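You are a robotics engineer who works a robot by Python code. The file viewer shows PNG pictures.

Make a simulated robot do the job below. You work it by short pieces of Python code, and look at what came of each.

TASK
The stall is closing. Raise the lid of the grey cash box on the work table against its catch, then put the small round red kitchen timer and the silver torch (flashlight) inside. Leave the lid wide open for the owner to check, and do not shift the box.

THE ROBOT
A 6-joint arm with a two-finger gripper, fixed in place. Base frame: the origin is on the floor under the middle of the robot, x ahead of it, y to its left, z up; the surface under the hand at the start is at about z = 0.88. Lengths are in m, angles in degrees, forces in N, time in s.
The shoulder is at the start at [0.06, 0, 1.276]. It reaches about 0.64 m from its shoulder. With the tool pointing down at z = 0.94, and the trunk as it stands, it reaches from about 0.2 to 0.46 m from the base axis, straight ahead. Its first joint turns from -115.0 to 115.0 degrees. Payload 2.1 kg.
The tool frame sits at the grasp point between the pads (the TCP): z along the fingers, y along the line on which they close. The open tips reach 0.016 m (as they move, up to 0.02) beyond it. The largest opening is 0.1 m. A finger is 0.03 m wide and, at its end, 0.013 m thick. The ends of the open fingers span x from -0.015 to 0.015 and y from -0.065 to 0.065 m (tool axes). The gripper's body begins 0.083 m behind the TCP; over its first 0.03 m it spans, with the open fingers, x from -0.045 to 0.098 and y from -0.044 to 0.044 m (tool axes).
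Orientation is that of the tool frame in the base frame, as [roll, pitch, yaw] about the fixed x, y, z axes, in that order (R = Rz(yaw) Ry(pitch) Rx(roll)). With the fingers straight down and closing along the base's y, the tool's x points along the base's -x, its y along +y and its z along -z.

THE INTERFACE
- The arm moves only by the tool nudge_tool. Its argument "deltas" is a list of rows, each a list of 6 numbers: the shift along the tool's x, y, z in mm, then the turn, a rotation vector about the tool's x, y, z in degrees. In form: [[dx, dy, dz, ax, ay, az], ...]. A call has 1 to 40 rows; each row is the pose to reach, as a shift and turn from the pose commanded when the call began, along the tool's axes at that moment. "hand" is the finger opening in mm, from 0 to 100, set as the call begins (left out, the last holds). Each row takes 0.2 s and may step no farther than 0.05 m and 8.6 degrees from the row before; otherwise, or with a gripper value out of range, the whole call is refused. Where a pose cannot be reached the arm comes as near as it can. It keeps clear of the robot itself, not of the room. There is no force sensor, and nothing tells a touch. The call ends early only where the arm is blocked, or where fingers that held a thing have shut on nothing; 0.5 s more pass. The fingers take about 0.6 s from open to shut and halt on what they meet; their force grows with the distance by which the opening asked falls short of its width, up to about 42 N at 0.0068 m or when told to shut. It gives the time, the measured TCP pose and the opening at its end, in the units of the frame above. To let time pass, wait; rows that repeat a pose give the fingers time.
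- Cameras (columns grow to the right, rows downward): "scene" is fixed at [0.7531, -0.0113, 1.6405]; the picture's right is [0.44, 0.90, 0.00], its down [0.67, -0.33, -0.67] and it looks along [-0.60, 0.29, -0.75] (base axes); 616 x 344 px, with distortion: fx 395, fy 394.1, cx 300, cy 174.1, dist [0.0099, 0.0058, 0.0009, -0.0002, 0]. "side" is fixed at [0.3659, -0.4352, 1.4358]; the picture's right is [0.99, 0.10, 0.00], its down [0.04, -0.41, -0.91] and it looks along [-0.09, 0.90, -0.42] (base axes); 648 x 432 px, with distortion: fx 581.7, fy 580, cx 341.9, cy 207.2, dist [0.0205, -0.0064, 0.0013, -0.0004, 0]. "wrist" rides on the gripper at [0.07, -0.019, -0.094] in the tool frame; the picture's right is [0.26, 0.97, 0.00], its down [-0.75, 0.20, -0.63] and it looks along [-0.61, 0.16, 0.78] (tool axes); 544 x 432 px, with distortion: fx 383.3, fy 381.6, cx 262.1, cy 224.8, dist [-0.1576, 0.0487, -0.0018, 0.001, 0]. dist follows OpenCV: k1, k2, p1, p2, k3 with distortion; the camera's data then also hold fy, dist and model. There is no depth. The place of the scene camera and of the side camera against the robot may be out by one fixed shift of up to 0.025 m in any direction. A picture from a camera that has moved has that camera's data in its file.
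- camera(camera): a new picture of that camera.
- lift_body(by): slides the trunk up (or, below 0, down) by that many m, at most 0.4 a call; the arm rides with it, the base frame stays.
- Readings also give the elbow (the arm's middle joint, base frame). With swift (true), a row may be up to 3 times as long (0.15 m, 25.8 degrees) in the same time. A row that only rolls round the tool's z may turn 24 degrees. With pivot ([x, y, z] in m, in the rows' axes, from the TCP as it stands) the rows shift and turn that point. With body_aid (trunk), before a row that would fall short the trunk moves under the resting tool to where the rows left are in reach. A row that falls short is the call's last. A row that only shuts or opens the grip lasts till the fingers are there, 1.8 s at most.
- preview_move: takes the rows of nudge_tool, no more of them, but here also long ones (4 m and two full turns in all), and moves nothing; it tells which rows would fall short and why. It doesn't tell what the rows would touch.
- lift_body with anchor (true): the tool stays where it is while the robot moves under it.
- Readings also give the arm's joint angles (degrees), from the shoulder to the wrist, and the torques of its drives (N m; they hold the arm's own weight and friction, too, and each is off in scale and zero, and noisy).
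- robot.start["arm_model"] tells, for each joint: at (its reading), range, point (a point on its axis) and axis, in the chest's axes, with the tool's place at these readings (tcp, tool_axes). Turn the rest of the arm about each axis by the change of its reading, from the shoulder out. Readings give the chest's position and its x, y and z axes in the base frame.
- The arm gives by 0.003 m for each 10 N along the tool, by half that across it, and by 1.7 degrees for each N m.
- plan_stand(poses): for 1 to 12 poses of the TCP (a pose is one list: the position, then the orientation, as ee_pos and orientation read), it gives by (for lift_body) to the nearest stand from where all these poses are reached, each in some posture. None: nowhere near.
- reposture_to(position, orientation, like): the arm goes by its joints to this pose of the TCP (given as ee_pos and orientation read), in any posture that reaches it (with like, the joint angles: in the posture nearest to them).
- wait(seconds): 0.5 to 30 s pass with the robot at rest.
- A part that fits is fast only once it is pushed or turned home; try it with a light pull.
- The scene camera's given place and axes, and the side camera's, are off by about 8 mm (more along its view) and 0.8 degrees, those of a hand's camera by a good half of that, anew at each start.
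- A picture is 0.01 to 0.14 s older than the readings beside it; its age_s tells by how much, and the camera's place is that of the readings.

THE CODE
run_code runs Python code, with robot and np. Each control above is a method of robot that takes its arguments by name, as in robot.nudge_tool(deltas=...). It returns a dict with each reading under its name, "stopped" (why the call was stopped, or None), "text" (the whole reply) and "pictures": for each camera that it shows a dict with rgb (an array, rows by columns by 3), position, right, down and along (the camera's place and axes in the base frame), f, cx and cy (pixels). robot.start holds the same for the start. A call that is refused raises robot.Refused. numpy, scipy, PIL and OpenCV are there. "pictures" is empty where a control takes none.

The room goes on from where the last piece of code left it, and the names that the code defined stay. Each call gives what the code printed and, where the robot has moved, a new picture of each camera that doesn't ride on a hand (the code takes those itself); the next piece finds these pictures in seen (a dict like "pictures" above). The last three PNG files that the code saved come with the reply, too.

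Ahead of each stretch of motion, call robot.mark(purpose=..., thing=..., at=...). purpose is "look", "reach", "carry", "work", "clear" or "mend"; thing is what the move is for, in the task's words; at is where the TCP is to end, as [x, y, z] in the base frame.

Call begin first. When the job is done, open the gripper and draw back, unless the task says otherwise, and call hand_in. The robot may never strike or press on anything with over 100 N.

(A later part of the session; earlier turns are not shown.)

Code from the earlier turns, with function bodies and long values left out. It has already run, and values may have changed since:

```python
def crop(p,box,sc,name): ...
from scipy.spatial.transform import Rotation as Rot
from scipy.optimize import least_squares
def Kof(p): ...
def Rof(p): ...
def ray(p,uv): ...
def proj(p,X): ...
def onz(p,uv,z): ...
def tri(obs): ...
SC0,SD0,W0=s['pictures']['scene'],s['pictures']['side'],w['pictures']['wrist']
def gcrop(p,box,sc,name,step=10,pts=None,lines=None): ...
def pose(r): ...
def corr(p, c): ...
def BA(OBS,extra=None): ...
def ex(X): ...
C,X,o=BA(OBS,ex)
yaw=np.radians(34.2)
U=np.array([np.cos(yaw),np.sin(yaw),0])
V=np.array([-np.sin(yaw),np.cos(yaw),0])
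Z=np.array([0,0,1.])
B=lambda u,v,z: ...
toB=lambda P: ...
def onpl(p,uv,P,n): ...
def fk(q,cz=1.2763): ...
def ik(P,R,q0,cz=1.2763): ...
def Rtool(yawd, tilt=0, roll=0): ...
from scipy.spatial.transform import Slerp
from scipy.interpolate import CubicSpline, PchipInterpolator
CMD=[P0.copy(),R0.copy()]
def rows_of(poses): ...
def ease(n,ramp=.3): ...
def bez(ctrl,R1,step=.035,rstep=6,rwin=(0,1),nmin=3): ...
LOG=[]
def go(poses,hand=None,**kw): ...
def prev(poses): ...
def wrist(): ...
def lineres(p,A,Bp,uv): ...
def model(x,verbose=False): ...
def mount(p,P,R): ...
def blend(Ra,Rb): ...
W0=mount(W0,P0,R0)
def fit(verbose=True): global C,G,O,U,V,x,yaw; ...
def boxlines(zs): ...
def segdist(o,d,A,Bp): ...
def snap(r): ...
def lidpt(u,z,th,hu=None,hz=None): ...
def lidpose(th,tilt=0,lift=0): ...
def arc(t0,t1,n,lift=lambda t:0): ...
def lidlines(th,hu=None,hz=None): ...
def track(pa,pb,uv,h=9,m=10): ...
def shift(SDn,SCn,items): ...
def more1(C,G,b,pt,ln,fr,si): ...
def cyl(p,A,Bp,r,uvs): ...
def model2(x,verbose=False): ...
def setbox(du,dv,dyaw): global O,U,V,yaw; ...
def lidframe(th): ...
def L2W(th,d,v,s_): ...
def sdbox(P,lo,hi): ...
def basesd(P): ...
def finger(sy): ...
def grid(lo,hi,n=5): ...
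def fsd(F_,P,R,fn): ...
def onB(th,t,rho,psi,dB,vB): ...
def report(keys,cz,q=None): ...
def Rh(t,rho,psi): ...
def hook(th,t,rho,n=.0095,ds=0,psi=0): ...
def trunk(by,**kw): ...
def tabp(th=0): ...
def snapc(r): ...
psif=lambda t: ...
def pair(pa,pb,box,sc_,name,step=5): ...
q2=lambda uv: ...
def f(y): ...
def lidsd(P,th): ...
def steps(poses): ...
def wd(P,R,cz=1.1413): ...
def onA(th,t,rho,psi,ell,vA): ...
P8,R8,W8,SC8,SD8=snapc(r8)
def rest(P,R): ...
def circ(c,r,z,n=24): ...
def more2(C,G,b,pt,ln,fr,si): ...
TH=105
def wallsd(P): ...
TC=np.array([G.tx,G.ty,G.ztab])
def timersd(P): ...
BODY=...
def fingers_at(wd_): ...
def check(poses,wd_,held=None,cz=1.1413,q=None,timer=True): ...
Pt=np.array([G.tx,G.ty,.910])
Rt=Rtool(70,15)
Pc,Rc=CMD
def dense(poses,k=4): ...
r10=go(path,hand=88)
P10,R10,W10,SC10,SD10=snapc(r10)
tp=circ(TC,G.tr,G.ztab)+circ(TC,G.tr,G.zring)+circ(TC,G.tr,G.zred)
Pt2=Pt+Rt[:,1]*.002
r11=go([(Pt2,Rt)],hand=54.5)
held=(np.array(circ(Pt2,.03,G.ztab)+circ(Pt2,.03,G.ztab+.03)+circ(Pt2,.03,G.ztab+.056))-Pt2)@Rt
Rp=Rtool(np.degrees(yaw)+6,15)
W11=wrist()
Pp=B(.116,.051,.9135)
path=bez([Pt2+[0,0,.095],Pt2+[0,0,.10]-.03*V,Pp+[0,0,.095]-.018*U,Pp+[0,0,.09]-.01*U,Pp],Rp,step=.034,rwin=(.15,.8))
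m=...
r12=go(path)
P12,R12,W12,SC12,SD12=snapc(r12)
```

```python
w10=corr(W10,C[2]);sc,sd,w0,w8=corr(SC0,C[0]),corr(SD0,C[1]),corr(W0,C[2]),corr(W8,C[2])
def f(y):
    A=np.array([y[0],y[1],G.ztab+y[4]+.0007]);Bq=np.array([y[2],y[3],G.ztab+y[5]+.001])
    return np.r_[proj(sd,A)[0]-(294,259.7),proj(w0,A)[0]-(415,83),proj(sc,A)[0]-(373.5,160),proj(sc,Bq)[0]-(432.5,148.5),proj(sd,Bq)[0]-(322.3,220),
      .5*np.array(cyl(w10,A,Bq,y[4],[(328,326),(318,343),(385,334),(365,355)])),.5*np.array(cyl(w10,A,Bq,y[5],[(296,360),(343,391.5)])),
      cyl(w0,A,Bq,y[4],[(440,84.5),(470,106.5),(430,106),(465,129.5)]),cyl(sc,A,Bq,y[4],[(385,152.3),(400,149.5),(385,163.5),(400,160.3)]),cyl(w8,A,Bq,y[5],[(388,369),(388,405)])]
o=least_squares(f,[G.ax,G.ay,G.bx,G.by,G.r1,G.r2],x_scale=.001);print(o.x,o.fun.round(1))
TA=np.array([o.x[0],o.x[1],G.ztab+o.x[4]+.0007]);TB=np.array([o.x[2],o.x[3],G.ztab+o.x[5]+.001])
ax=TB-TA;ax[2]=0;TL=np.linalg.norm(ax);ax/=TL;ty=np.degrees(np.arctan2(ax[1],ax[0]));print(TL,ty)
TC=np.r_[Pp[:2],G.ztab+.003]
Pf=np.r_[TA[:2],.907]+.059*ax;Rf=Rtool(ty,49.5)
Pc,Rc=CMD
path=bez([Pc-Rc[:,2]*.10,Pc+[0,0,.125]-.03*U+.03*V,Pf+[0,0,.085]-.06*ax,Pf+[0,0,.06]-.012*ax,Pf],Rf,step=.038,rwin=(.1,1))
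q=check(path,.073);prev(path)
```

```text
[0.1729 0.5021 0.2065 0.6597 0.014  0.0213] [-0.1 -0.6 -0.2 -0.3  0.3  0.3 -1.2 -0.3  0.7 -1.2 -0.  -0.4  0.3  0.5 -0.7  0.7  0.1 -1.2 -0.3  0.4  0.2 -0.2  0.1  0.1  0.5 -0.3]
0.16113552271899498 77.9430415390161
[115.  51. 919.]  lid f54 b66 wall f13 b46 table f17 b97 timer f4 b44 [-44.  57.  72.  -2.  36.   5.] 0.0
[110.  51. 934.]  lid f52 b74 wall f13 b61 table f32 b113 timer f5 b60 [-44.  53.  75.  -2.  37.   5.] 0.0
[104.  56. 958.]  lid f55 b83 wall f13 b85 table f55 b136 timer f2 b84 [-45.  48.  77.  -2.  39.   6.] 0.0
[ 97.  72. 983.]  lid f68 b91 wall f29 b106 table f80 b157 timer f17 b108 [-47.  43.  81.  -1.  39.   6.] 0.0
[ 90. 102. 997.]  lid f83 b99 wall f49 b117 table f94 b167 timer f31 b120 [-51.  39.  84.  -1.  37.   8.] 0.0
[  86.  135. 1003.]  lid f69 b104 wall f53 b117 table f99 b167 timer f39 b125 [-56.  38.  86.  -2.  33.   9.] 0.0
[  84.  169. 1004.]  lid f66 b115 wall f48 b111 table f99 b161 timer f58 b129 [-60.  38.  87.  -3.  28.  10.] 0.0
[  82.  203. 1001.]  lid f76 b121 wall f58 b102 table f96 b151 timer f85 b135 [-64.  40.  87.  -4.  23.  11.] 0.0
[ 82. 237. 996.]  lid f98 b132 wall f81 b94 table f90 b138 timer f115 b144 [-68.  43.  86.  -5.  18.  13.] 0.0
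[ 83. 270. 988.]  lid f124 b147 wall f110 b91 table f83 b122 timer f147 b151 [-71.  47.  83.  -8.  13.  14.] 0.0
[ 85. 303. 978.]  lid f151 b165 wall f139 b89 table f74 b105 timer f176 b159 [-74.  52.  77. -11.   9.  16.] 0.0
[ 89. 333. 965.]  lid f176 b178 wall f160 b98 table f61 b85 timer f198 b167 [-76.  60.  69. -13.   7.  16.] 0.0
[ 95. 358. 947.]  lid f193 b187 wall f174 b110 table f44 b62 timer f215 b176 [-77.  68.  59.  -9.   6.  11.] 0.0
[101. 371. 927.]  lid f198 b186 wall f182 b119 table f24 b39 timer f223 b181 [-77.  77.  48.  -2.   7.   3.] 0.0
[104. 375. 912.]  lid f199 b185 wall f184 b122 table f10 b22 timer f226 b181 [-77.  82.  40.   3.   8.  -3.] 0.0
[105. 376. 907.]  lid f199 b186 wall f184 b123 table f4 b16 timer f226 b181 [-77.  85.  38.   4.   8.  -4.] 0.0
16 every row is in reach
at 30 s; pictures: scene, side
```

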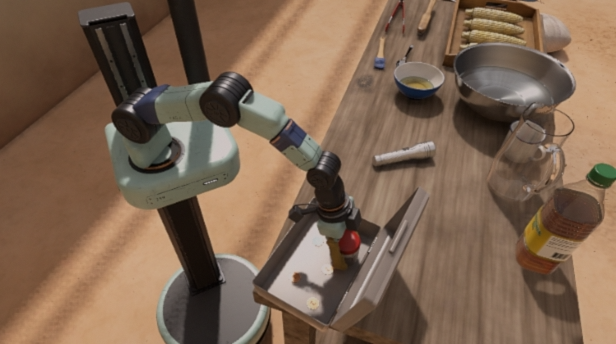

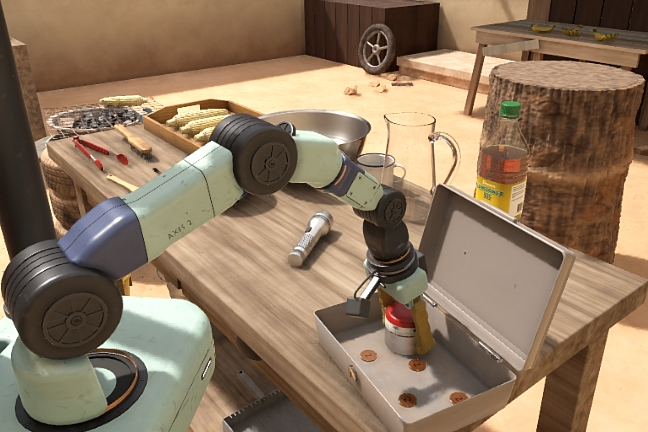

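```python
path=bez([Pc-Rc[:,2]*.09,Pc-Rc[:,2]*.13,Pc+[0,0,.12]-.03*U+.06*V,Pf+[0,0,.075]-.04*ax,Pf+[0,0,.055]-.008*ax,Pf],Rf,step=.038,rwin=(.11,1))
D_=dense(path);Fs=fingers_at(.075)
m=[min(fsd(F_,P,R,fn) for P,R in D_ for F_ in Fs) for fn in(timersd,wallsd)];print(m)
q=np.array(LOG[-1]['joint angles']);js=[]
for P,R in path: q,e=ik(P,R,q,1.1413);js.append((round(q[3]),round(q[4]),round(q[5]),round(e,1)))
print(js)
assert m[0]>.004 and m[1]>.008
robot.mark(purpose='clear',thing='small round red kitchen timer',at=list(map(float,Pc)))
r13a=go([tuple(CMD)],hand=75)
robot.mark(purpose='reach',thing='silver torch (flashlight)',at=list(map(float,Pf)))
r13=go(path)
P13,R13,W13,SC13,SD13=snapc(r13)
gcrop(corr(W13,C[2]),(0,0,544,432),2.4,'a.png',step=20,pts=[TA,TB],lines=[(TA,TB)])
gcrop(SD13,(240,160,480,400),5,'b.png')
gcrop(SC13,(300,90,450,200),8,'c.png')
```

```text
[np.float64(0.0038584824810745312), np.float64(0.011696385588317884)]
[(72, -2, 36, np.float64(0.0)), (75, -2, 37, np.float64(0.0)), (78, -2, 40, np.float64(0.0)), (82, -1, 40, np.float64(0.0)), (85, -1, 39, np.float64(0.0)), (87, -1, 35, np.float64(0.0)), (87, -1, 30, np.float64(0.0)), (87, -2, 24, np.float64(0.0)), (86, -3, 18, np.float64(0.0)), (83, -4, 13, np.float64(0.0)), (78, -6, 9, np.float64(0.0)), (69, -8, 7, np.float64(0.0)), (58, -7, 7, np.float64(0.0)), (47, -2, 8, np.float64(0.0)), (40, 3, 8, np.float64(0.0)), (38, 4, 8, np.float64(0.0))]
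Traceback (most recent call last):
  File "code42", line 8, in <module>
    assert m[0]>.004 and m[1]>.008
           ^^^^^^^^^^^^^^^^^^^^^^^
AssertionError
at 30 s; pictures: none, as the robot has not moved
```

```python
Fs=fingers_at(.078)
m=[min(fsd(F_,P,R,fn) for P,R in D_ for F_ in Fs) for fn in(timersd,wallsd)];print(m)
assert m[0]>.004 and m[1]>.008
robot.mark(purpose='clear',thing='small round red kitchen timer',at=list(map(float,Pc)))
r13a=go([tuple(CMD)],hand=78)
robot.mark(purpose='reach',thing='silver torch (flashlight)',at=list(map(float,Pf)))
r13=go(path)
P13,R13,W13,SC13,SD13=snapc(r13)
gcrop(corr(W13,C[2]),(0,0,544,432),2.4,'a.png',step=20,pts=[TA,TB],lines=[(TA,TB)])
gcrop(SD13,(240,160,480,400),5,'b.png')
gcrop(SC13,(300,90,450,200),8,'c.png')
```

```text
[np.float64(0.004696489330443996), np.float64(0.00995470992165988)]
t: 30.6
ee_pos: [0.3763, 0.2946, 0.9136]
orientation: [-180.0, 14.9, -140.2]
gripper_width: 0.0783
joint angles: [-43.6, 58.0, 0.0, 71.5, -1.8, 35.6, 5.1]
joint torques: [-0.75, -6.95, 0.22, -3.29, 0.01, -0.25, -0.01]
elbow: [0.2065, 0.14, 1.2295]
joints allow a turn about the tool's z of: [160.0, -170.0]
trunk travel left (down, up): [-0.776, 0.214]
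chest position: [-0.0003, 0.0002, 1.1398]
chest axes: [[1.0, 0.0, -0.0002], [0.0, 1.0, -0.0006], [0.0002, 0.0006, 1.0]]
stopped None | meas-cmd mm (box axes) [ 0.0329 -1.3861  0.1   ] deg [0.0059 0.1    0.022 ] box [0.116  0.0496 0.9136]
t: 34.2
ee_pos: [0.186, 0.5591, 0.9083]
orientation: [-179.9, 49.3, -102.2]
gripper_width: 0.0783
joint angles: [-77.1, 83.2, 0.0, 39.7, 3.4, 7.8, -3.8]
joint torques: [-0.77, -8.91, 0.39, -3.7, 0.18, -1.05, -0.11]
elbow: [0.1091, 0.2159, 1.1363]
joints allow a turn about the tool's z of: [180.0, -170.0]
trunk travel left (down, up): [-0.776, 0.214]
chest position: [-0.0005, 0.0001, 1.1399]
chest axes: [[1.0, 0.0, 0.0], [0.0, 1.0, -0.0004], [0.0, 0.0004, 1.0]]
stopped None | meas-cmd mm (box axes) [ 0.2763 -1.0271  1.3   ] deg [0.2086 0.2001 0.0929] box [0.1052 0.3753 0.9083]
at 34 s; pictures: scene, side, a.png, b.png, c.png
```

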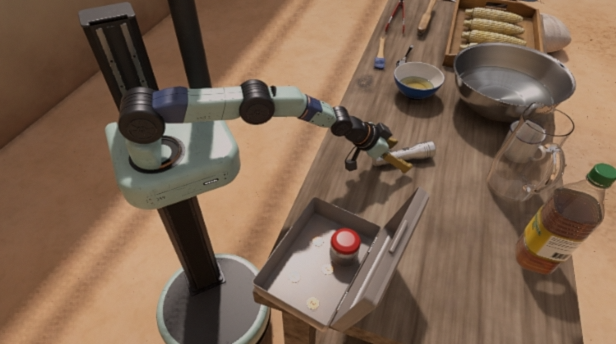

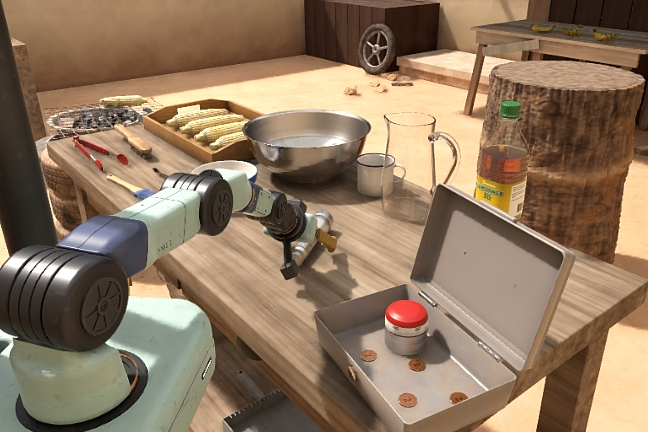

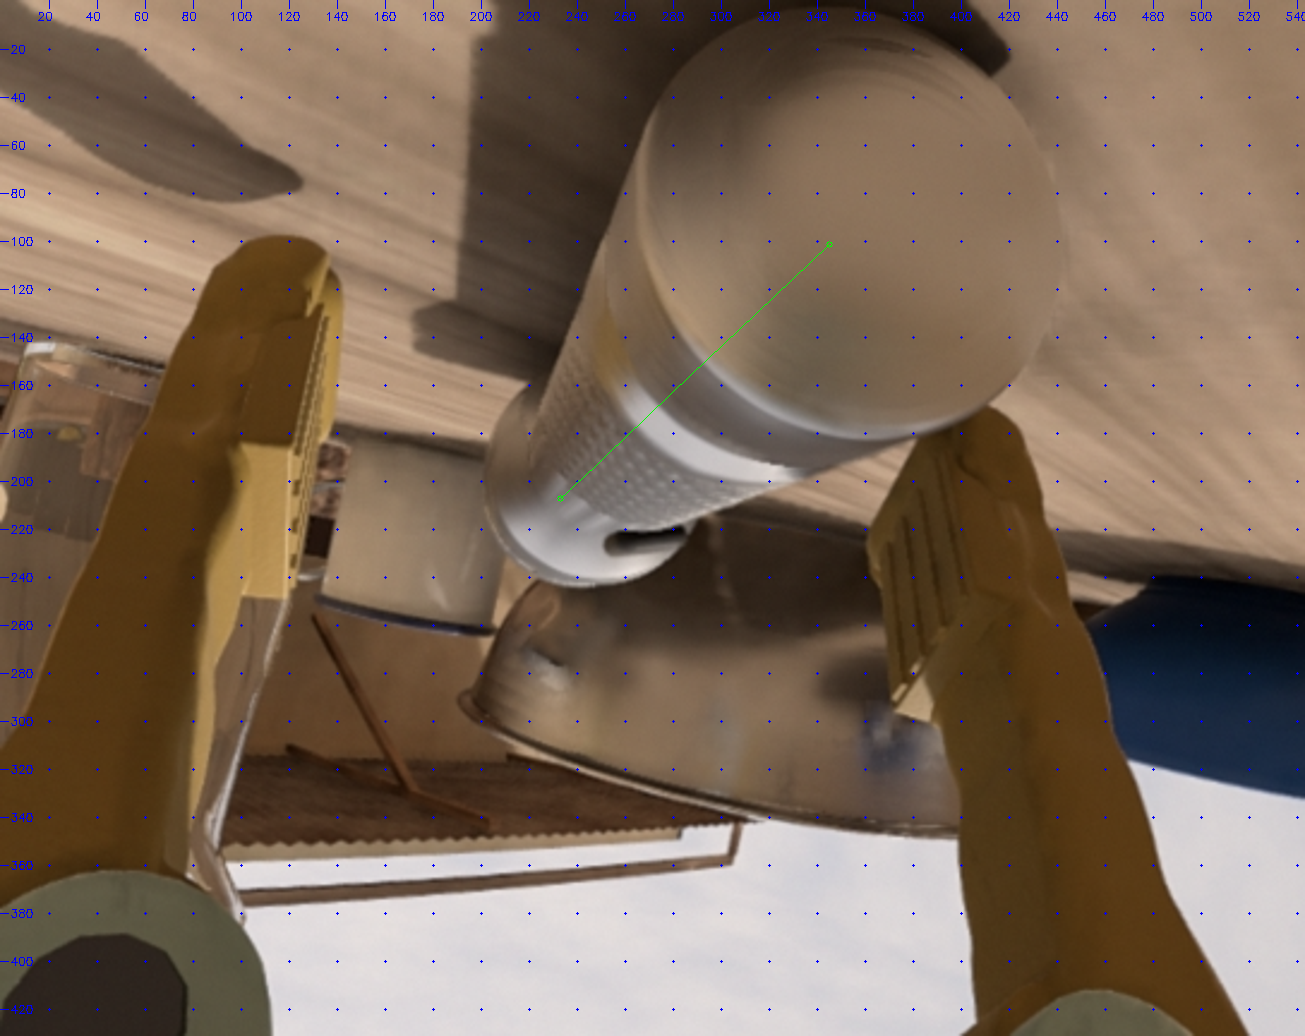

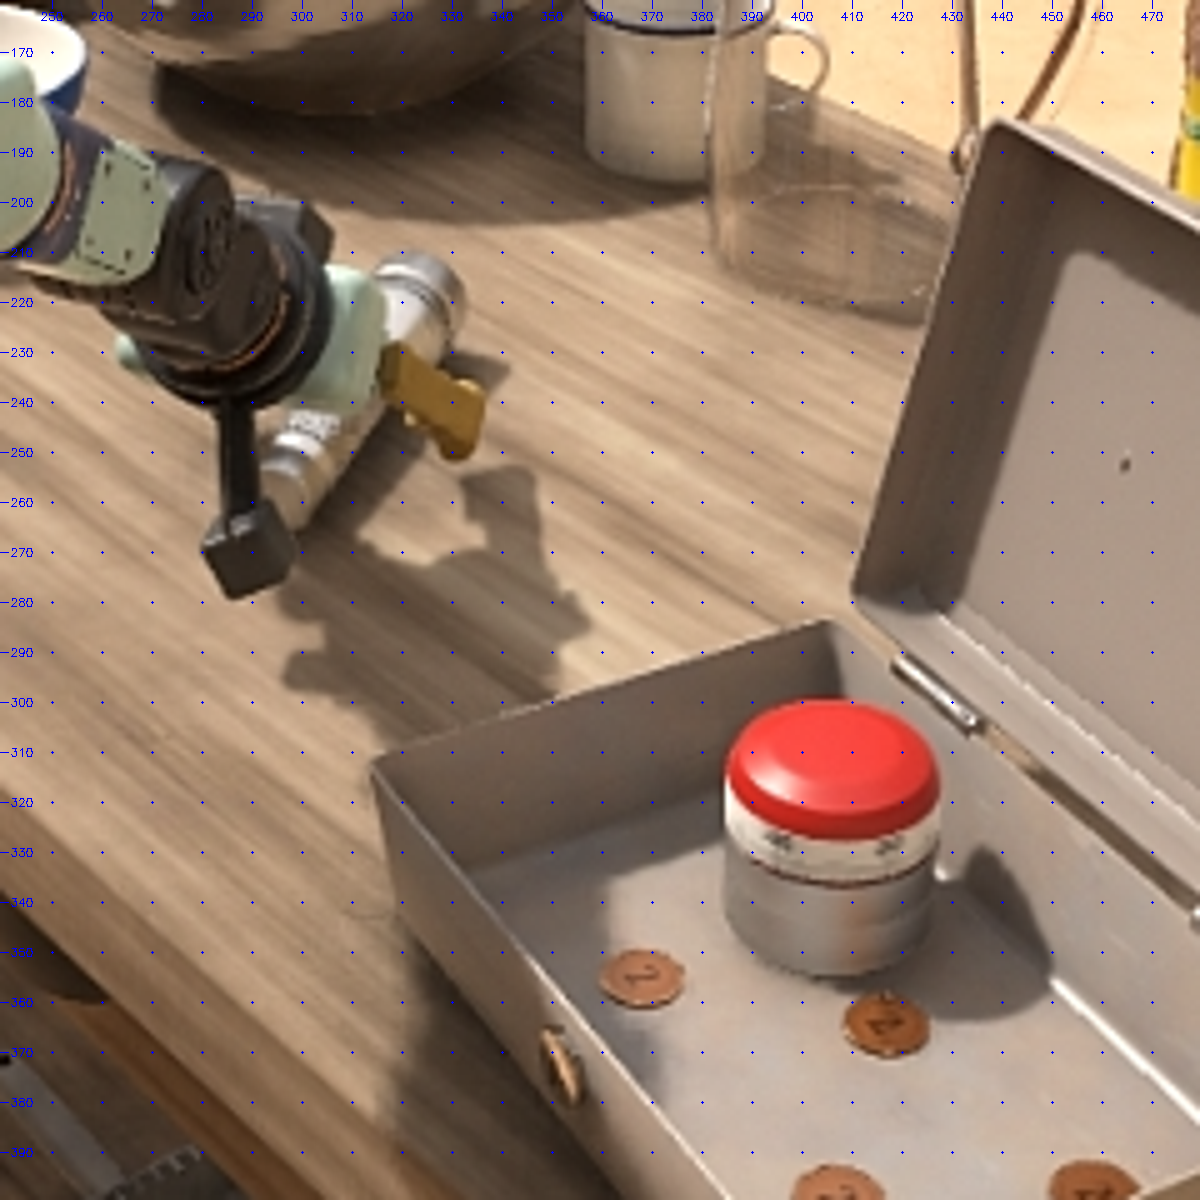

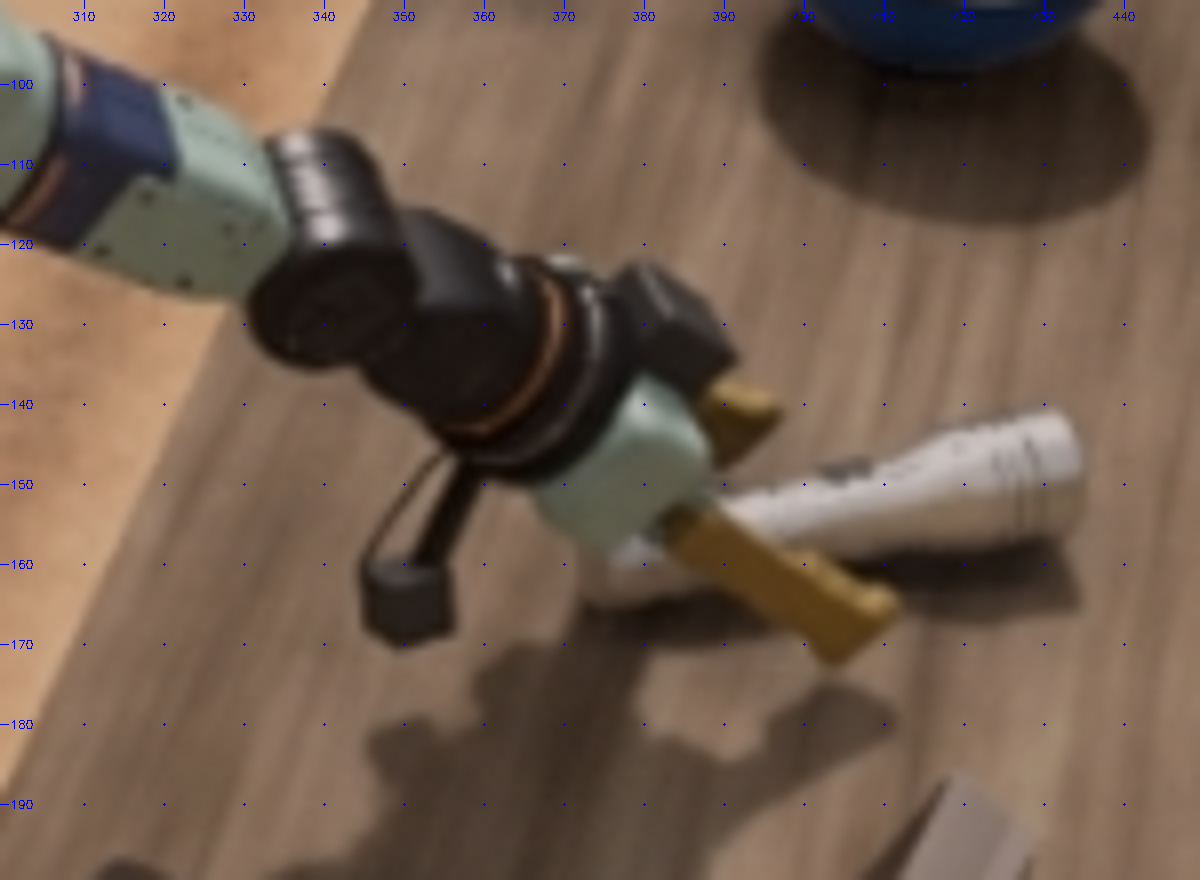

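```python
Pf2=Pf+Rf[:,1]*.0012+[0,0,-.0015]+.0015*ax
print(ik(Pf2,Rf,LOG[-1]['joint angles'],1.1413))
tt=tri([(corr(SD13,C[1]),(406,308.5)),(corr(SC13,C[0]),(345.7,238.3))]);print('timer',toB(tt[0]),tt[1])
a3=(TB-TA)/np.linalg.norm(TB-TA);n1=np.cross(Z,a3);n1/=np.linalg.norm(n1);n2=np.cross(a3,n1)
tor=np.array([TA+l*a3+np.interp(l,[0,.1,.13,.17],[.0145,.0145,.0215,.0215])*(np.cos(a)*n1+np.sin(a)*n2) for l in np.linspace(0,.164,22) for a in np.linspace(0,2*np.pi,12,endpoint=False)])+Rf[:,1]*.0012
held=(tor-Pf2)@Rf
Pq=B(.054,-.031,Pf2[2]+.004);Rq=Rtool(np.degrees(yaw)+91,49.5)
check([(Pq,Rq)],.04,held,q=[-7,80,0,45,43,85,-130])
sv=list(CMD);CMD[0]=Pf2
path=bez([Pf2+[0,0,.08],Pf2+[0,0,.11]-.04*ax,Pq+[0,0,.11]-.012*U,Pq+[0,0,.09],Pq],Rq,step=.036,rwin=(.08,.85))
check(path,.028,held);CMD[:]=sv
```

```text
(array([-77.352 ,  86.0223,   0.    ,  35.0267,   2.7027,   9.4815,  -3.046 ]), np.float64(3.816609960377147e-12))
timer [0.1151 0.0511 0.945 ] [array([-0.1, -0.1]), array([-0. ,  0.1])]
[ 54. -31. 910.]  lid f80 b71 h109 wall f8 b9 h24 table f7 b19 h3 timer f40 b100 h12 [  -8.   85.   35.   43.   88. -130.] 0.0
[105. 378. 910.]  lid f202 b186 h228 wall f188 b125 h203 table f8 b20 h4 timer f230 b183 h248 [-77.  85.  37.   3.   9.  -3.] 0.0
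[104. 377. 924.]  lid f202 b184 h226 wall f188 b124 h202 table f21 b33 h18 timer f230 b182 h247 [-77.  80.  42.   3.   8.  -4.] 0.0
[102. 371. 945.]  lid f199 b182 h220 wall f186 b118 h195 table f42 b54 h39 timer f226 b177 h241 [-77.  73.  52.   8.   6.  -8.] 0.0
[ 96. 352. 965.]  lid f186 b171 h205 wall f174 b101 h177 table f62 b74 h59 timer f211 b160 h223 [-75.  64.  65.  69.   4. -72.] 0.0
[ 90. 323. 980.]  lid f166 b157 h184 wall f154 b79 h150 table f77 b89 h74 timer f189 b135 h196 [ -70.   55.   78.  105.   10. -114.] 0.0
[ 84. 291. 989.]  lid f143 b139 h161 wall f133 b62 h119 table f86 b98 h83 timer f163 b108 h165 [ -65.   49.   88.  106.   17. -121.] 0.0
[ 79. 257. 995.]  lid f124 b122 h141 wall f115 b55 h90 table f93 b105 h89 timer f139 b84 h134 [ -58.   45.   95.   99.   25. -123.] 0.0
[ 74. 223. 999.]  lid f109 b112 h125 wall f97 b58 h63 table f97 b109 h93 timer f118 b69 h104 [ -51.   43.   98.   90.   33. -124.] 0.0
[  70.  189. 1002.]  lid f99 b107 h113 wall f77 b63 h47 table f99 b111 h96 timer f98 b61 h78 [ -43.   43.   98.   81.   41. -124.] 0.0
[  66.  154. 1003.]  lid f93 b107 h105 wall f57 b67 h47 table f100 b112 h97 timer f79 b59 h58 [ -36.   44.   95.   72.   49. -125.] 0.0
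[  62.  120. 1003.]  lid f92 b116 h102 wall f49 b70 h49 table f100 b112 h97 timer f58 b65 h47 [ -30.   46.   91.   64.   57. -126.] 0.0
[  59.   85. 1000.]  lid f99 b114 h97 wall f52 b71 h48 table f98 b110 h94 timer f41 b80 h43 [ -24.   49.   84.   57.   65. -127.] 0.0
[ 56.  51. 996.]  lid f112 b94 h98 wall f52 b58 h39 table f93 b105 h90 timer f32 b96 h40 [ -19.   54.   76.   51.   72. -128.] 0.0
[ 54.  18. 988.]  lid f114 b83 h102 wall f43 b47 h32 table f85 b97 h82 timer f30 b108 h35 [ -14.   60.   65.   47.   80. -129.] 0.0
[ 53. -11. 973.]  lid f104 b80 h105 wall f31 b32 h28 table f70 b82 h67 timer f38 b119 h22 [ -10.   67.   55.   44.   86. -129.] 0.0
[ 53. -27. 950.]  lid f91 b77 h105 wall f21 b22 h26 table f47 b59 h44 timer f41 b116 h13 [  -8.   75.   46.   43.   88. -130.] 0.0
[ 54. -31. 928.]  lid f84 b75 h105 wall f15 b20 h24 table f25 b37 h22 timer f44 b107 h12 [  -8.   80.   41.   43.   88. -130.] 0.0
[ 54. -31. 914.]  lid f81 b71 h108 wall f10 b13 h24 table f12 b24 h8 timer f44 b102 h12 [  -8.   84.   37.   43.   88. -130.] 0.0
[ 54. -31. 910.]  lid f80 b71 h109 wall f9 b9 h24 table f7 b19 h3 timer f44 b100 h12 [  -8.   85.   35.   43.   88. -130.] 0.0
at 34 s; pictures: none, as the robot has not moved
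```

```python
Rq=Rtool(np.degrees(yaw)+90,49.5);Pq=B(.054,-.032,Pf2[2]+.0035)
sv=list(CMD);CMD[0]=Pf2
path=bez([Pf2+[0,0,.085],Pf2+[0,0,.115]+.012*U,B(.1,.2,1.0),Pq+[0,0,.105]-.005*U,Pq+[0,0,.085],Pq],Rq,step=.036,rwin=(.13,.87))
check(path,.028,held)
D_=dense(path);print([min(min(fn(P+held@R.T).min(),fn(P+BODY@R.T).min(),*[fsd(F_,P,R,fn) for F_ in fingers_at(.03)]) for P,R in D_) for fn in(timersd,wallsd)])
CMD[:]=sv;prev([(Pf2,Rf)]+path)
```

```text
[105. 378. 910.]  lid f202 b186 h228 wall f188 b125 h203 table f8 b20 h4 timer f230 b183 h248 [-77.  85.  37.   3.   9.  -3.] 0.0
[105. 378. 925.]  lid f203 b184 h226 wall f189 b124 h203 table f22 b34 h19 timer f231 b183 h248 [-77.  81.  41.   3.   9.  -3.] 0.0
[106. 375. 947.]  lid f202 b181 h222 wall f191 b123 h200 table f44 b56 h41 timer f230 b180 h245 [-77.  75.  46.   4.   9.  -5.] 0.0
[107. 362. 972.]  lid f192 b175 h211 wall f186 b115 h189 table f70 b82 h66 timer f222 b169 h232 [-75.  67.  56.  15.   8. -16.] 0.0
[105. 333. 989.]  lid f168 b157 h186 wall f167 b94 h163 table f86 b98 h83 timer f200 b143 h205 [-71.  58.  69.  65.   8. -71.] 0.0
[102. 298. 997.]  lid f141 b135 h159 wall f144 b74 h130 table f94 b106 h91 timer f172 b113 h171 [ -65.   52.   80.   90.   14. -102.] 0.0
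[  99.  263. 1001.]  lid f116 b113 h133 wall f123 b62 h99 table f98 b110 h95 timer f145 b86 h138 [ -59.   48.   87.   92.   22. -112.] 0.0
[  94.  228. 1003.]  lid f97 b99 h114 wall f103 b61 h70 table f100 b112 h97 timer f121 b67 h105 [ -52.   46.   92.   87.   30. -117.] 0.0
[  89.  193. 1004.]  lid f85 b92 h99 wall f80 b69 h50 table f101 b113 h98 timer f99 b59 h75 [ -44.   45.   93.   80.   39. -119.] 0.0
[  84.  158. 1003.]  lid f77 b92 h89 wall f58 b72 h48 table f101 b113 h97 timer f78 b57 h52 [ -37.   46.   91.   72.   47. -121.] 0.0
[  79.  122. 1002.]  lid f76 b103 h85 wall f48 b74 h48 table f99 b111 h96 timer f54 b61 h40 [ -31.   48.   87.   65.   55. -122.] 0.0
[  73.   87. 1000.]  lid f85 b105 h81 wall f50 b76 h47 table f97 b109 h94 timer f36 b77 h37 [ -25.   51.   81.   58.   63. -124.] 0.0
[ 67.  52. 995.]  lid f102 b89 h84 wall f58 b58 h38 table f93 b105 h89 timer f30 b94 h34 [ -19.   55.   73.   52.   71. -126.] 0.0
[ 62.  18. 988.]  lid f108 b80 h91 wall f48 b47 h32 table f85 b97 h82 timer f27 b108 h30 [ -14.   61.   64.   48.   79. -127.] 0.0
[ 57. -12. 974.]  lid f101 b79 h100 wall f35 b33 h29 table f71 b83 h68 timer f37 b120 h19 [ -10.   68.   54.   44.   85. -128.] 0.0
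[ 54. -28. 950.]  lid f90 b78 h104 wall f22 b24 h27 table f48 b60 h44 timer f42 b118 h11 [  -8.   74.   48.   43.   87. -130.] 0.0
[ 54. -32. 928.]  lid f84 b75 h105 wall f14 b22 h23 table f25 b37 h22 timer f45 b109 h11 [  -8.   79.   43.   43.   86. -130.] 0.0
[ 54. -32. 914.]  lid f81 b72 h108 wall f10 b12 h23 table f11 b23 h8 timer f45 b103 h11 [  -8.   83.   39.   43.   86. -131.] 0.0
[ 54. -32. 909.]  lid f81 b72 h109 wall f8 b8 h23 table f6 b18 h3 timer f45 b102 h11 [  -8.   84.   38.   43.   86. -130.] 0.0
[np.float64(0.010334379335553222), np.float64(0.00771544228885113)]
20 every row is in reach
at 34 s; pictures: scene, side
```

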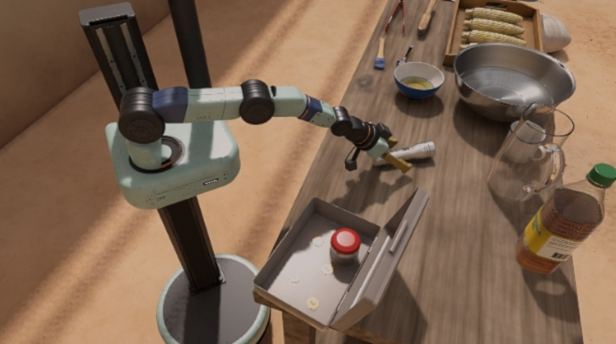

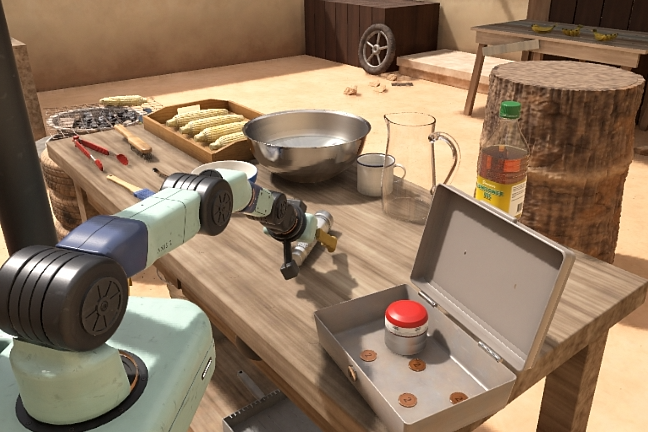

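```python
sv=list(CMD);CMD[0]=Pf2
Pq1=Pq+[0,0,.035]
path=bez([Pf2+[0,0,.085]-.02*ax,Pf2+[0,0,.12]-.035*ax,B(.075,.2,1.005),Pq+[0,0,.11]-.012*U,Pq+[0,0,.09]-.004*U,Pq1],Rq,step=.036,rwin=(.12,.9))
n=len(path);bump=PchipInterpolator([0,1,5,7,12,n-4,n-1],[0,.5,9,9,2.5,0,0])(np.arange(n))
path=[(P,R@Rot.from_euler('y',b_,degrees=True).as_matrix()) for (P,R),b_ in zip(path,bump)]
print([round(float(np.degrees(np.arccos(-R[2,2])))) for P,R in path])
check(path,.028,held);steps(path)
D_=dense(path);m=[min(min(fn(P+held@R.T).min(),fn(P+BODY@R.T).min(),*[fsd(F_,P,R,fn) for F_ in fingers_at(.03)]) for P,R in D_) for fn in(timersd,wallsd)];print(m)
q=np.array(LOG[-1]['joint angles']);Q=[]
for P,R in path: q,e=ik(P,R,q,1.1413);Q.append(np.r_[q,e])
Q=np.array(Q);CMD[:]=sv
ok=min(m)>.008 and Q[:,7].max()<.1 and Q[:,3].min()>30 and np.abs(np.diff(Q[:,4])).max()<24
print(ok)
if ok:
    r14=go([(Pf2,Rf)],hand=18);W14=wrist()
    assert .023<r14['gripper_width']<.04
    robot.mark(purpose='carry',thing='silver torch (flashlight)',at=list(map(float,Pq)))
    r15=go(path)
    P15,R15,W15,SC15,SD15=snapc(r15)
    pair(W14,W15,(0,0,544,432),1.4,'a.png',step=40)
    gcrop(corr(SD15,C[1]),(290,220,600,432),4.4,'b.png',pts=P15+held[[*range(12),*range(-12,0)]]@R15.T)
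    gcrop(corr(SC15,C[0]),(230,170,420,344),6,'c.png',pts=P15+held[[*range(12),*range(-12,0)]]@R15.T)
```

```text
[50, 49, 47, 44, 42, 41, 40, 41, 41, 42, 44, 46, 47, 49, 50, 50, 50, 50]
[104. 377. 911.]  lid f202 b186 h228 wall f187 b124 h202 table f8 b20 h4 timer f230 b182 h248 [-77.  84.  38.   3.   8.  -3.] 0.0
[102. 375. 925.]  lid f201 b185 h224 wall f186 b121 h199 table f22 b35 h18 timer f228 b181 h245 [-77.  78.  45.   4.   7.  -4.] 0.0
[ 97. 368. 947.]  lid f200 b184 h220 wall f186 b116 h193 table f45 b61 h39 timer f225 b177 h240 [-77.  71.  52.   4.   9.  -4.] 0.0
[ 92. 353. 972.]  lid f192 b182 h210 wall f181 b111 h180 table f69 b92 h58 timer f218 b169 h226 [-76.  63.  60.  10.  13. -12.] 0.0
[ 86. 324. 990.]  lid f173 b169 h191 wall f167 b101 h155 table f87 b115 h71 timer f200 b151 h201 [-72.  55.  69.  24.  16. -30.] 0.0
[ 81. 290. 999.]  lid f151 b148 h168 wall f148 b93 h126 table f96 b127 h79 timer f176 b129 h170 [-67.  48.  79.  41.  18. -54.] 0.0
[  76.  255. 1005.]  lid f130 b129 h147 wall f126 b86 h97 table f101 b133 h84 timer f152 b109 h139 [-61.  43.  87.  56.  23. -77.] 0.0
[  72.  220. 1007.]  lid f114 b117 h129 wall f101 b84 h73 table f104 b135 h87 timer f128 b94 h110 [-54.  41.  92.  61.  29. -91.] 0.0
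[  69.  184. 1009.]  lid f102 b109 h115 wall f76 b86 h61 table f105 b136 h89 timer f104 b84 h85 [ -46.   40.   94.   62.   37. -102.] 0.0
[  65.  149. 1009.]  lid f94 b108 h105 wall f58 b86 h57 table f106 b133 h91 timer f79 b80 h66 [ -39.   40.   93.   60.   45. -111.] 0.0
[  62.  113. 1008.]  lid f95 b115 h98 wall f54 b84 h54 table f105 b129 h93 timer f57 b83 h56 [ -31.   42.   91.   57.   54. -117.] 0.0
[  58.   78. 1006.]  lid f102 b115 h94 wall f60 b81 h48 table f103 b123 h94 timer f43 b95 h49 [ -24.   46.   85.   53.   63. -122.] 0.0
[  55.   43. 1002.]  lid f118 b98 h98 wall f56 b69 h42 table f99 b117 h93 timer f38 b108 h45 [ -18.   51.   77.   49.   72. -126.] 0.0
[ 53.   9. 996.]  lid f118 b90 h103 wall f49 b56 h38 table f93 b107 h88 timer f41 b121 h39 [ -13.   58.   67.   46.   80. -128.] 0.0
[ 51. -18. 984.]  lid f105 b87 h110 wall f38 b44 h41 table f81 b93 h78 timer f49 b132 h30 [  -9.   65.   56.   44.   86. -129.] 0.0
[ 52. -31. 964.]  lid f94 b84 h107 wall f26 b35 h26 table f61 b73 h58 timer f48 b129 h16 [  -8.   71.   50.   43.   88. -129.] 0.0
[ 54. -32. 949.]  lid f89 b80 h104 wall f21 b26 h24 table f46 b58 h43 timer f45 b120 h11 [  -8.   75.   47.   43.   87. -130.] 0.0
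[ 54. -32. 944.]  lid f87 b79 h104 wall f20 b24 h23 table f41 b53 h38 timer f45 b117 h11 [  -8.   76.   46.   43.   87. -130.] 0.0
[(5, 0.0), (15, 0.5), (24, 1.7), (30, 3.0), (34, 3.9), (36, 4.0), (36, 4.5), (36, 4.9), (36, 5.2), (36, 5.3), (36, 5.3), (36, 4.9), (36, 4.3), (34, 3.5), (30, 1.9), (23, 0.0), (15, 0.0), (5, 0.0)]
[np.float64(0.010617385659777913), np.float64(0.01881447923009817)]
True
t: 35.1
ee_pos: [0.1848, 0.5607, 0.9065]
orientation: [-179.8, 49.6, -101.8]
gripper_width: 0.0302
joint angles: [-77.3, 84.4, 0.0, 38.0, 3.5, 8.0, -4.0]
joint torques: [-0.42, -8.37, 0.23, -3.75, 0.03, -0.9, -0.02]
elbow: [0.1063, 0.2156, 1.1298]
joints allow a turn about the tool's z of: [180.0, -170.0]
trunk travel left (down, up): [-0.776, 0.214]
chest position: [-0.0005, 0.0, 1.1399]
chest axes: [[1.0, 0.0, 0.0], [0.0, 1.0, -0.0003], [0.0, 0.0003, 1.0]]
stopped None | meas-cmd mm (box axes) [-0.0714 -0.9357  1.    ] deg [ 0.0045 -0.1003 -0.1665] box [0.1051 0.3773 0.9065]
t: 39.1
ee_pos: [0.3708, 0.1925, 0.9438]
orientation: [-179.9, 49.7, -56.2]
gripper_width: 0.0302
joint angles: [-7.4, 76.2, 0.0, 44.6, 43.2, 87.7, -129.7]
joint torques: [-0.31, -8.37, 0.46, -2.69, 1.28, 0.73, -0.1]
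elbow: [0.2791, 0.0257, 1.1616]
joints allow a turn about the tool's z of: [300.0, -40.0]
trunk travel left (down, up): [-0.776, 0.214]
chest position: [-0.0001, 0.0, 1.1399]
chest axes: [[1.0, 0.0, -0.0004], [0.0, 1.0, -0.0004], [0.0004, 0.0004, 1.0]]
stopped None | meas-cmd mm (box axes) [ 0.6322 -0.1456 -0.2   ] deg [ 0.1173 -0.2     0.0149] box [ 0.0546 -0.0321  0.9438]
at 39 s; pictures: scene, side, a.png, b.png, c.png
```

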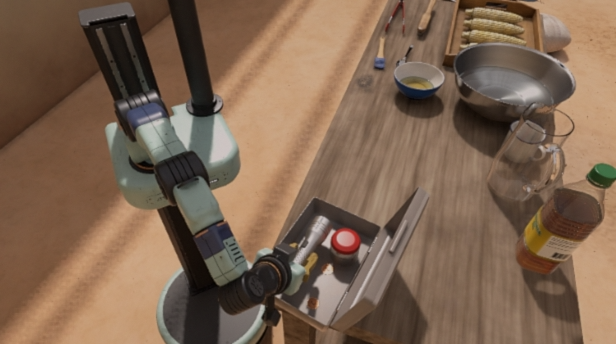

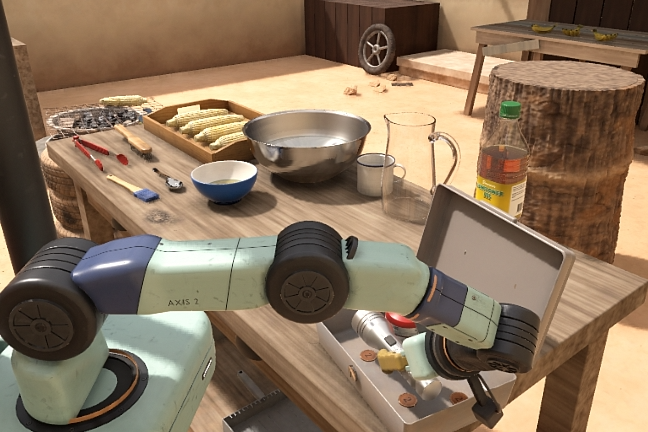

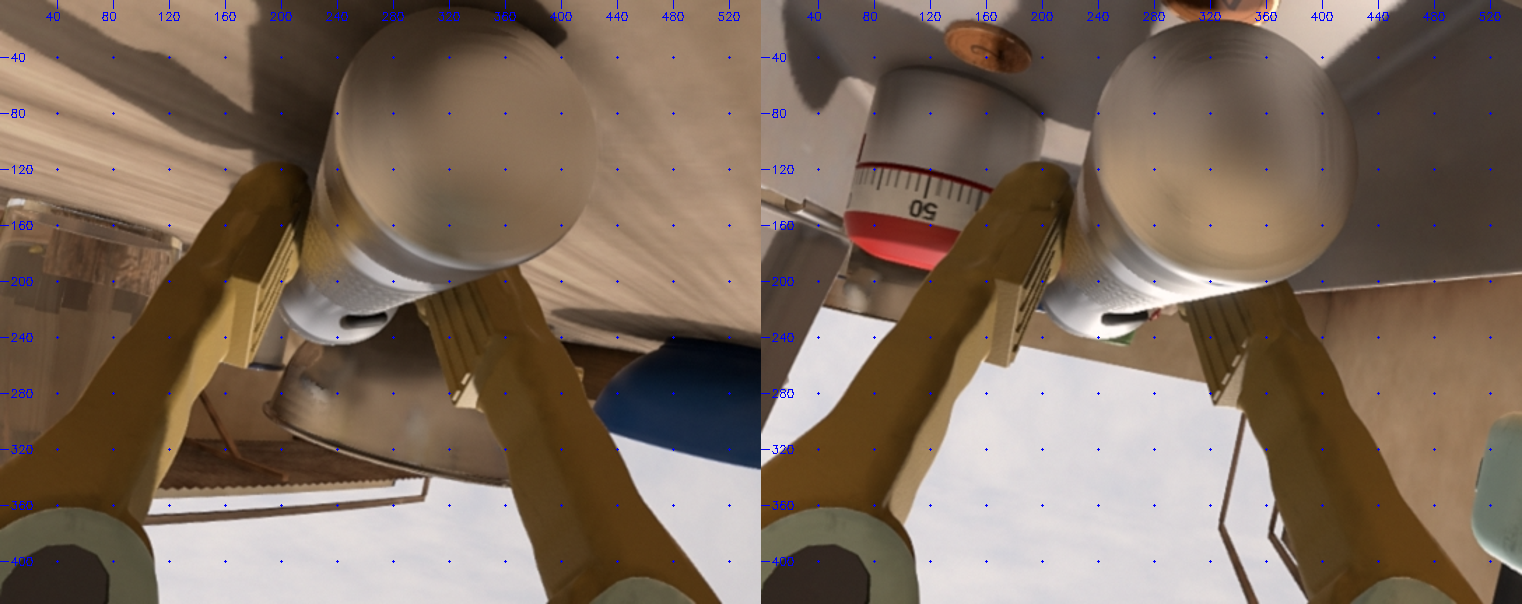

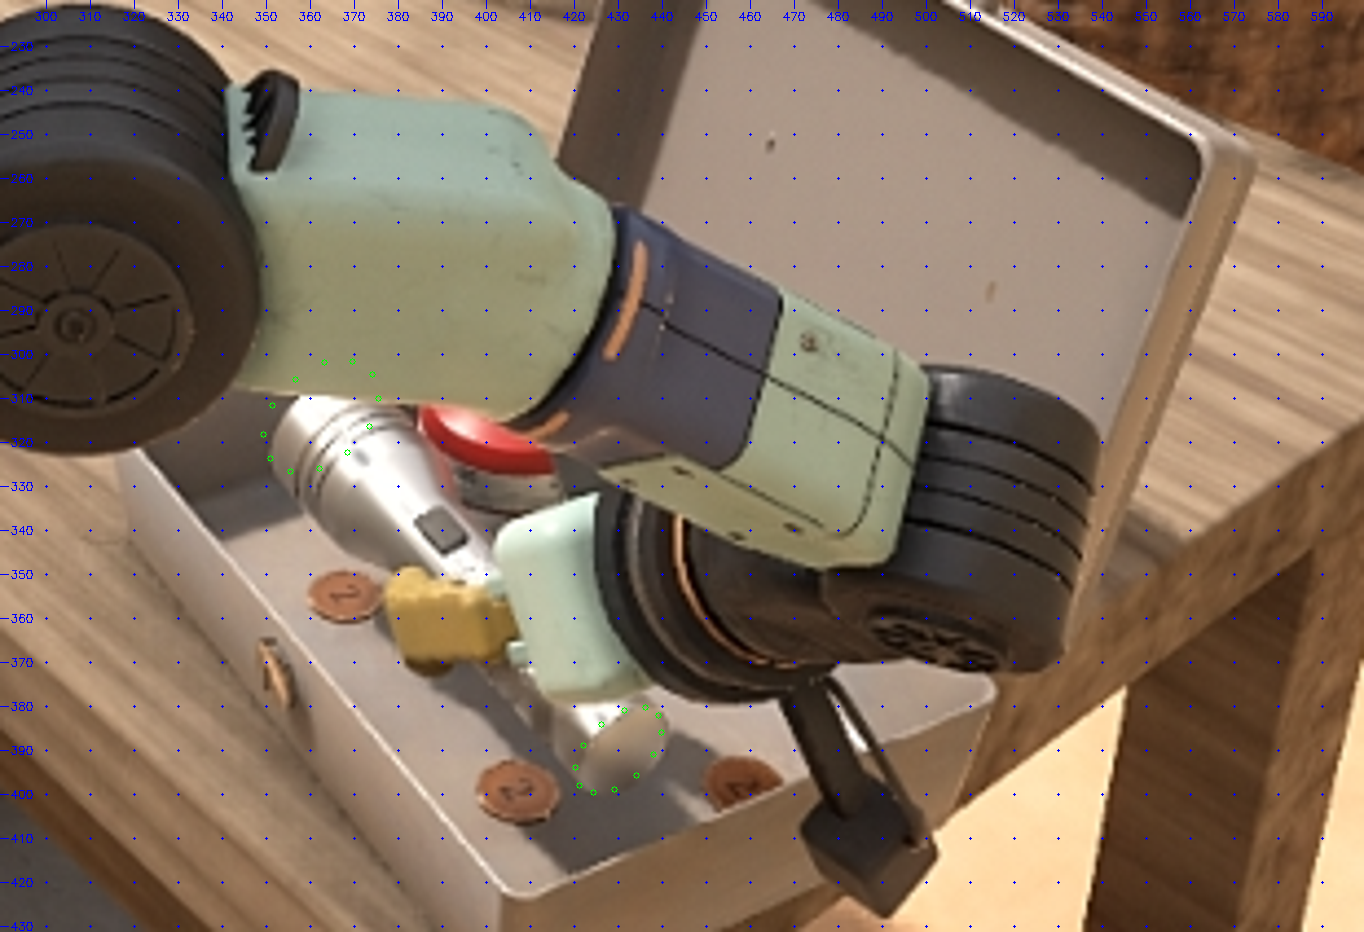

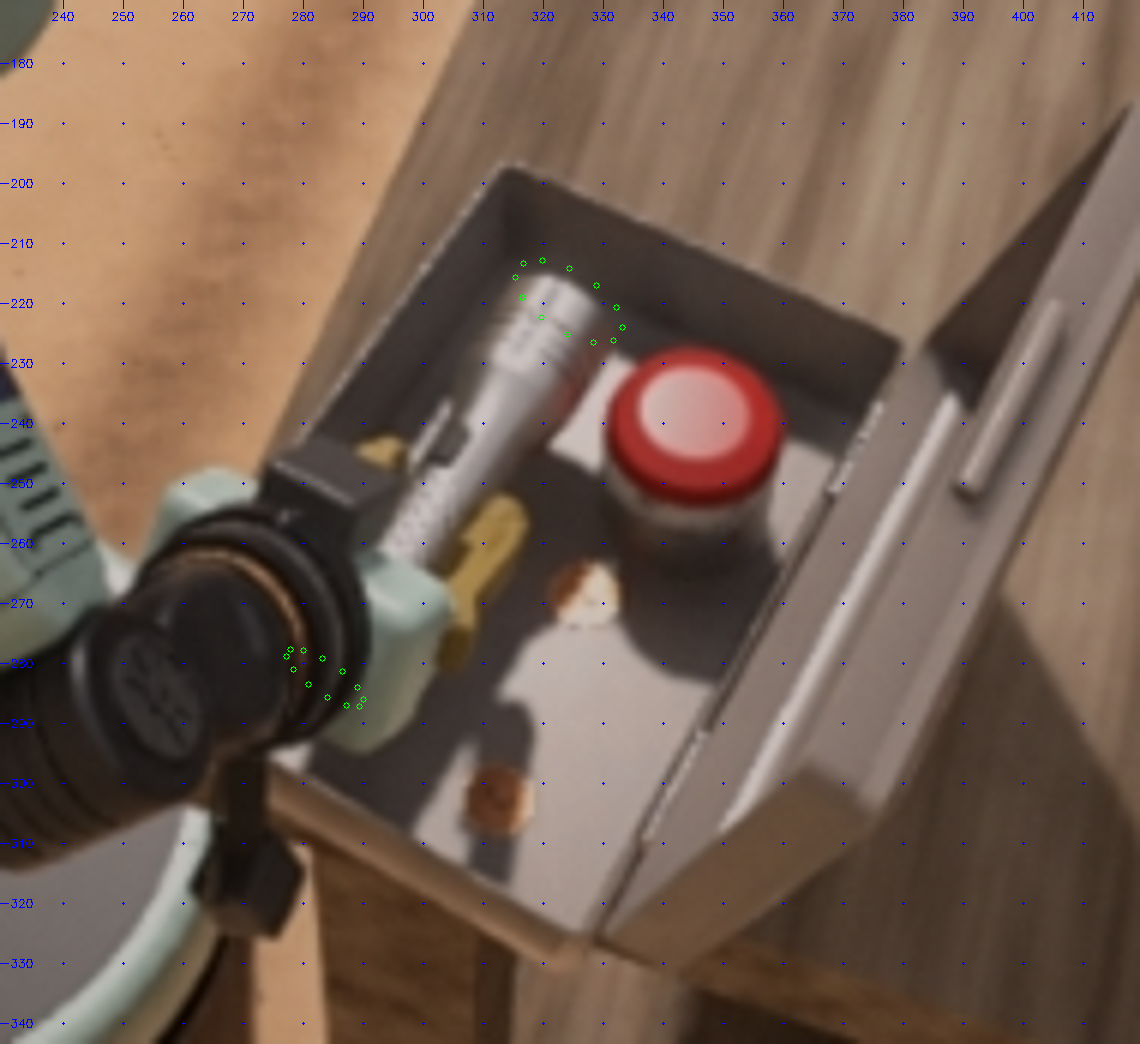

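```python
r16=go(bez([Pq+[0,0,.0005]],Rq,step=.015))
P16,R16,W16,SC16,SD16=snapc(r16)
pair(W15,W16,(0,0,544,432),1.4,'a.png',step=40)
gcrop(corr(SD16,C[1]),(290,220,600,432),4.4,'b.png',lines=boxlines([G.zs]))
gcrop(corr(SC16,C[0]),(230,170,420,344),6,'c.png',lines=boxlines([G.zs]))
Pe=B(-.02,-.035,1.10);Re=Rtool(np.degrees(yaw)+80,40)
path=bez([Pq+[0,0,.11],Pq+[0,0,.15]-.01*U,Pe],Re,step=.038,rwin=(.4,1));check(path,.042);prev(path)
```

```text
t: 40.0
ee_pos: [0.3697, 0.194, 0.9112]
orientation: [-179.5, 50.2, -55.9]
gripper_width: 0.0302
joint angles: [-7.4, 83.9, 0.0, 38.3, 43.7, 86.8, -130.8]
joint torques: [-0.07, -5.39, 0.25, -1.98, 0.04, 0.17, -0.07]
elbow: [0.2811, 0.0242, 1.1374]
joints allow a turn about the tool's z of: [300.0, -40.0]
trunk travel left (down, up): [-0.776, 0.214]
chest position: [-0.0006, -0.001, 1.1412]
chest axes: [[1.0, 0.0, 0.0007], [0.0, 1.0, 0.0001], [-0.0007, -0.0001, 1.0]]
stopped None | meas-cmd mm (box axes) [0.5533 1.7128 1.7   ] deg [ 0.2881 -0.7008 -0.1757] box [ 0.0546 -0.0303  0.9112]
[ 54. -32. 920.]  lid f81 b74 wall f9 b19 table f18 b30 timer f41 b106 [  -8.   81.   41.   43.   86. -131.] 0.0
[ 53. -32. 949.]  lid f88 b80 wall f14 b26 table f46 b58 timer f41 b120 [  -8.   75.   47.   43.   87. -130.] 0.0
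[ 51. -32. 983.]  lid f99 b90 wall f34 b50 table f80 b92 timer f54 b142 [  -7.   68.   51.   43.   89. -128.] 0.0
[  45.  -32. 1017.]  lid f114 b107 wall f64 b83 table f114 b129 timer f78 b166 [  -7.   59.   59.   42.   89. -127.] 0.0
[  32.  -33. 1049.]  lid f137 b133 wall f95 b119 table f146 b167 timer f108 b194 [  -7.   47.   70.   41.   86. -125.] 0.0
[  11.  -34. 1076.]  lid f164 b165 wall f123 b152 table f173 b200 timer f139 b223 [  -6.   35.   82.   39.   83. -123.] 0.0
[ -11.  -35. 1094.]  lid f186 b194 wall f140 b175 table f191 b222 timer f164 b247 [  -4.   26.   90.   38.   82. -122.] 0.0
[ -20.  -35. 1100.]  lid f196 b205 wall f146 b184 table f197 b229 timer f173 b255 [  -4.   23.   93.   38.   82. -122.] 0.0
8 every row is in reach
at 40 s; pictures: scene, side, a.png, b.png, c.png
```

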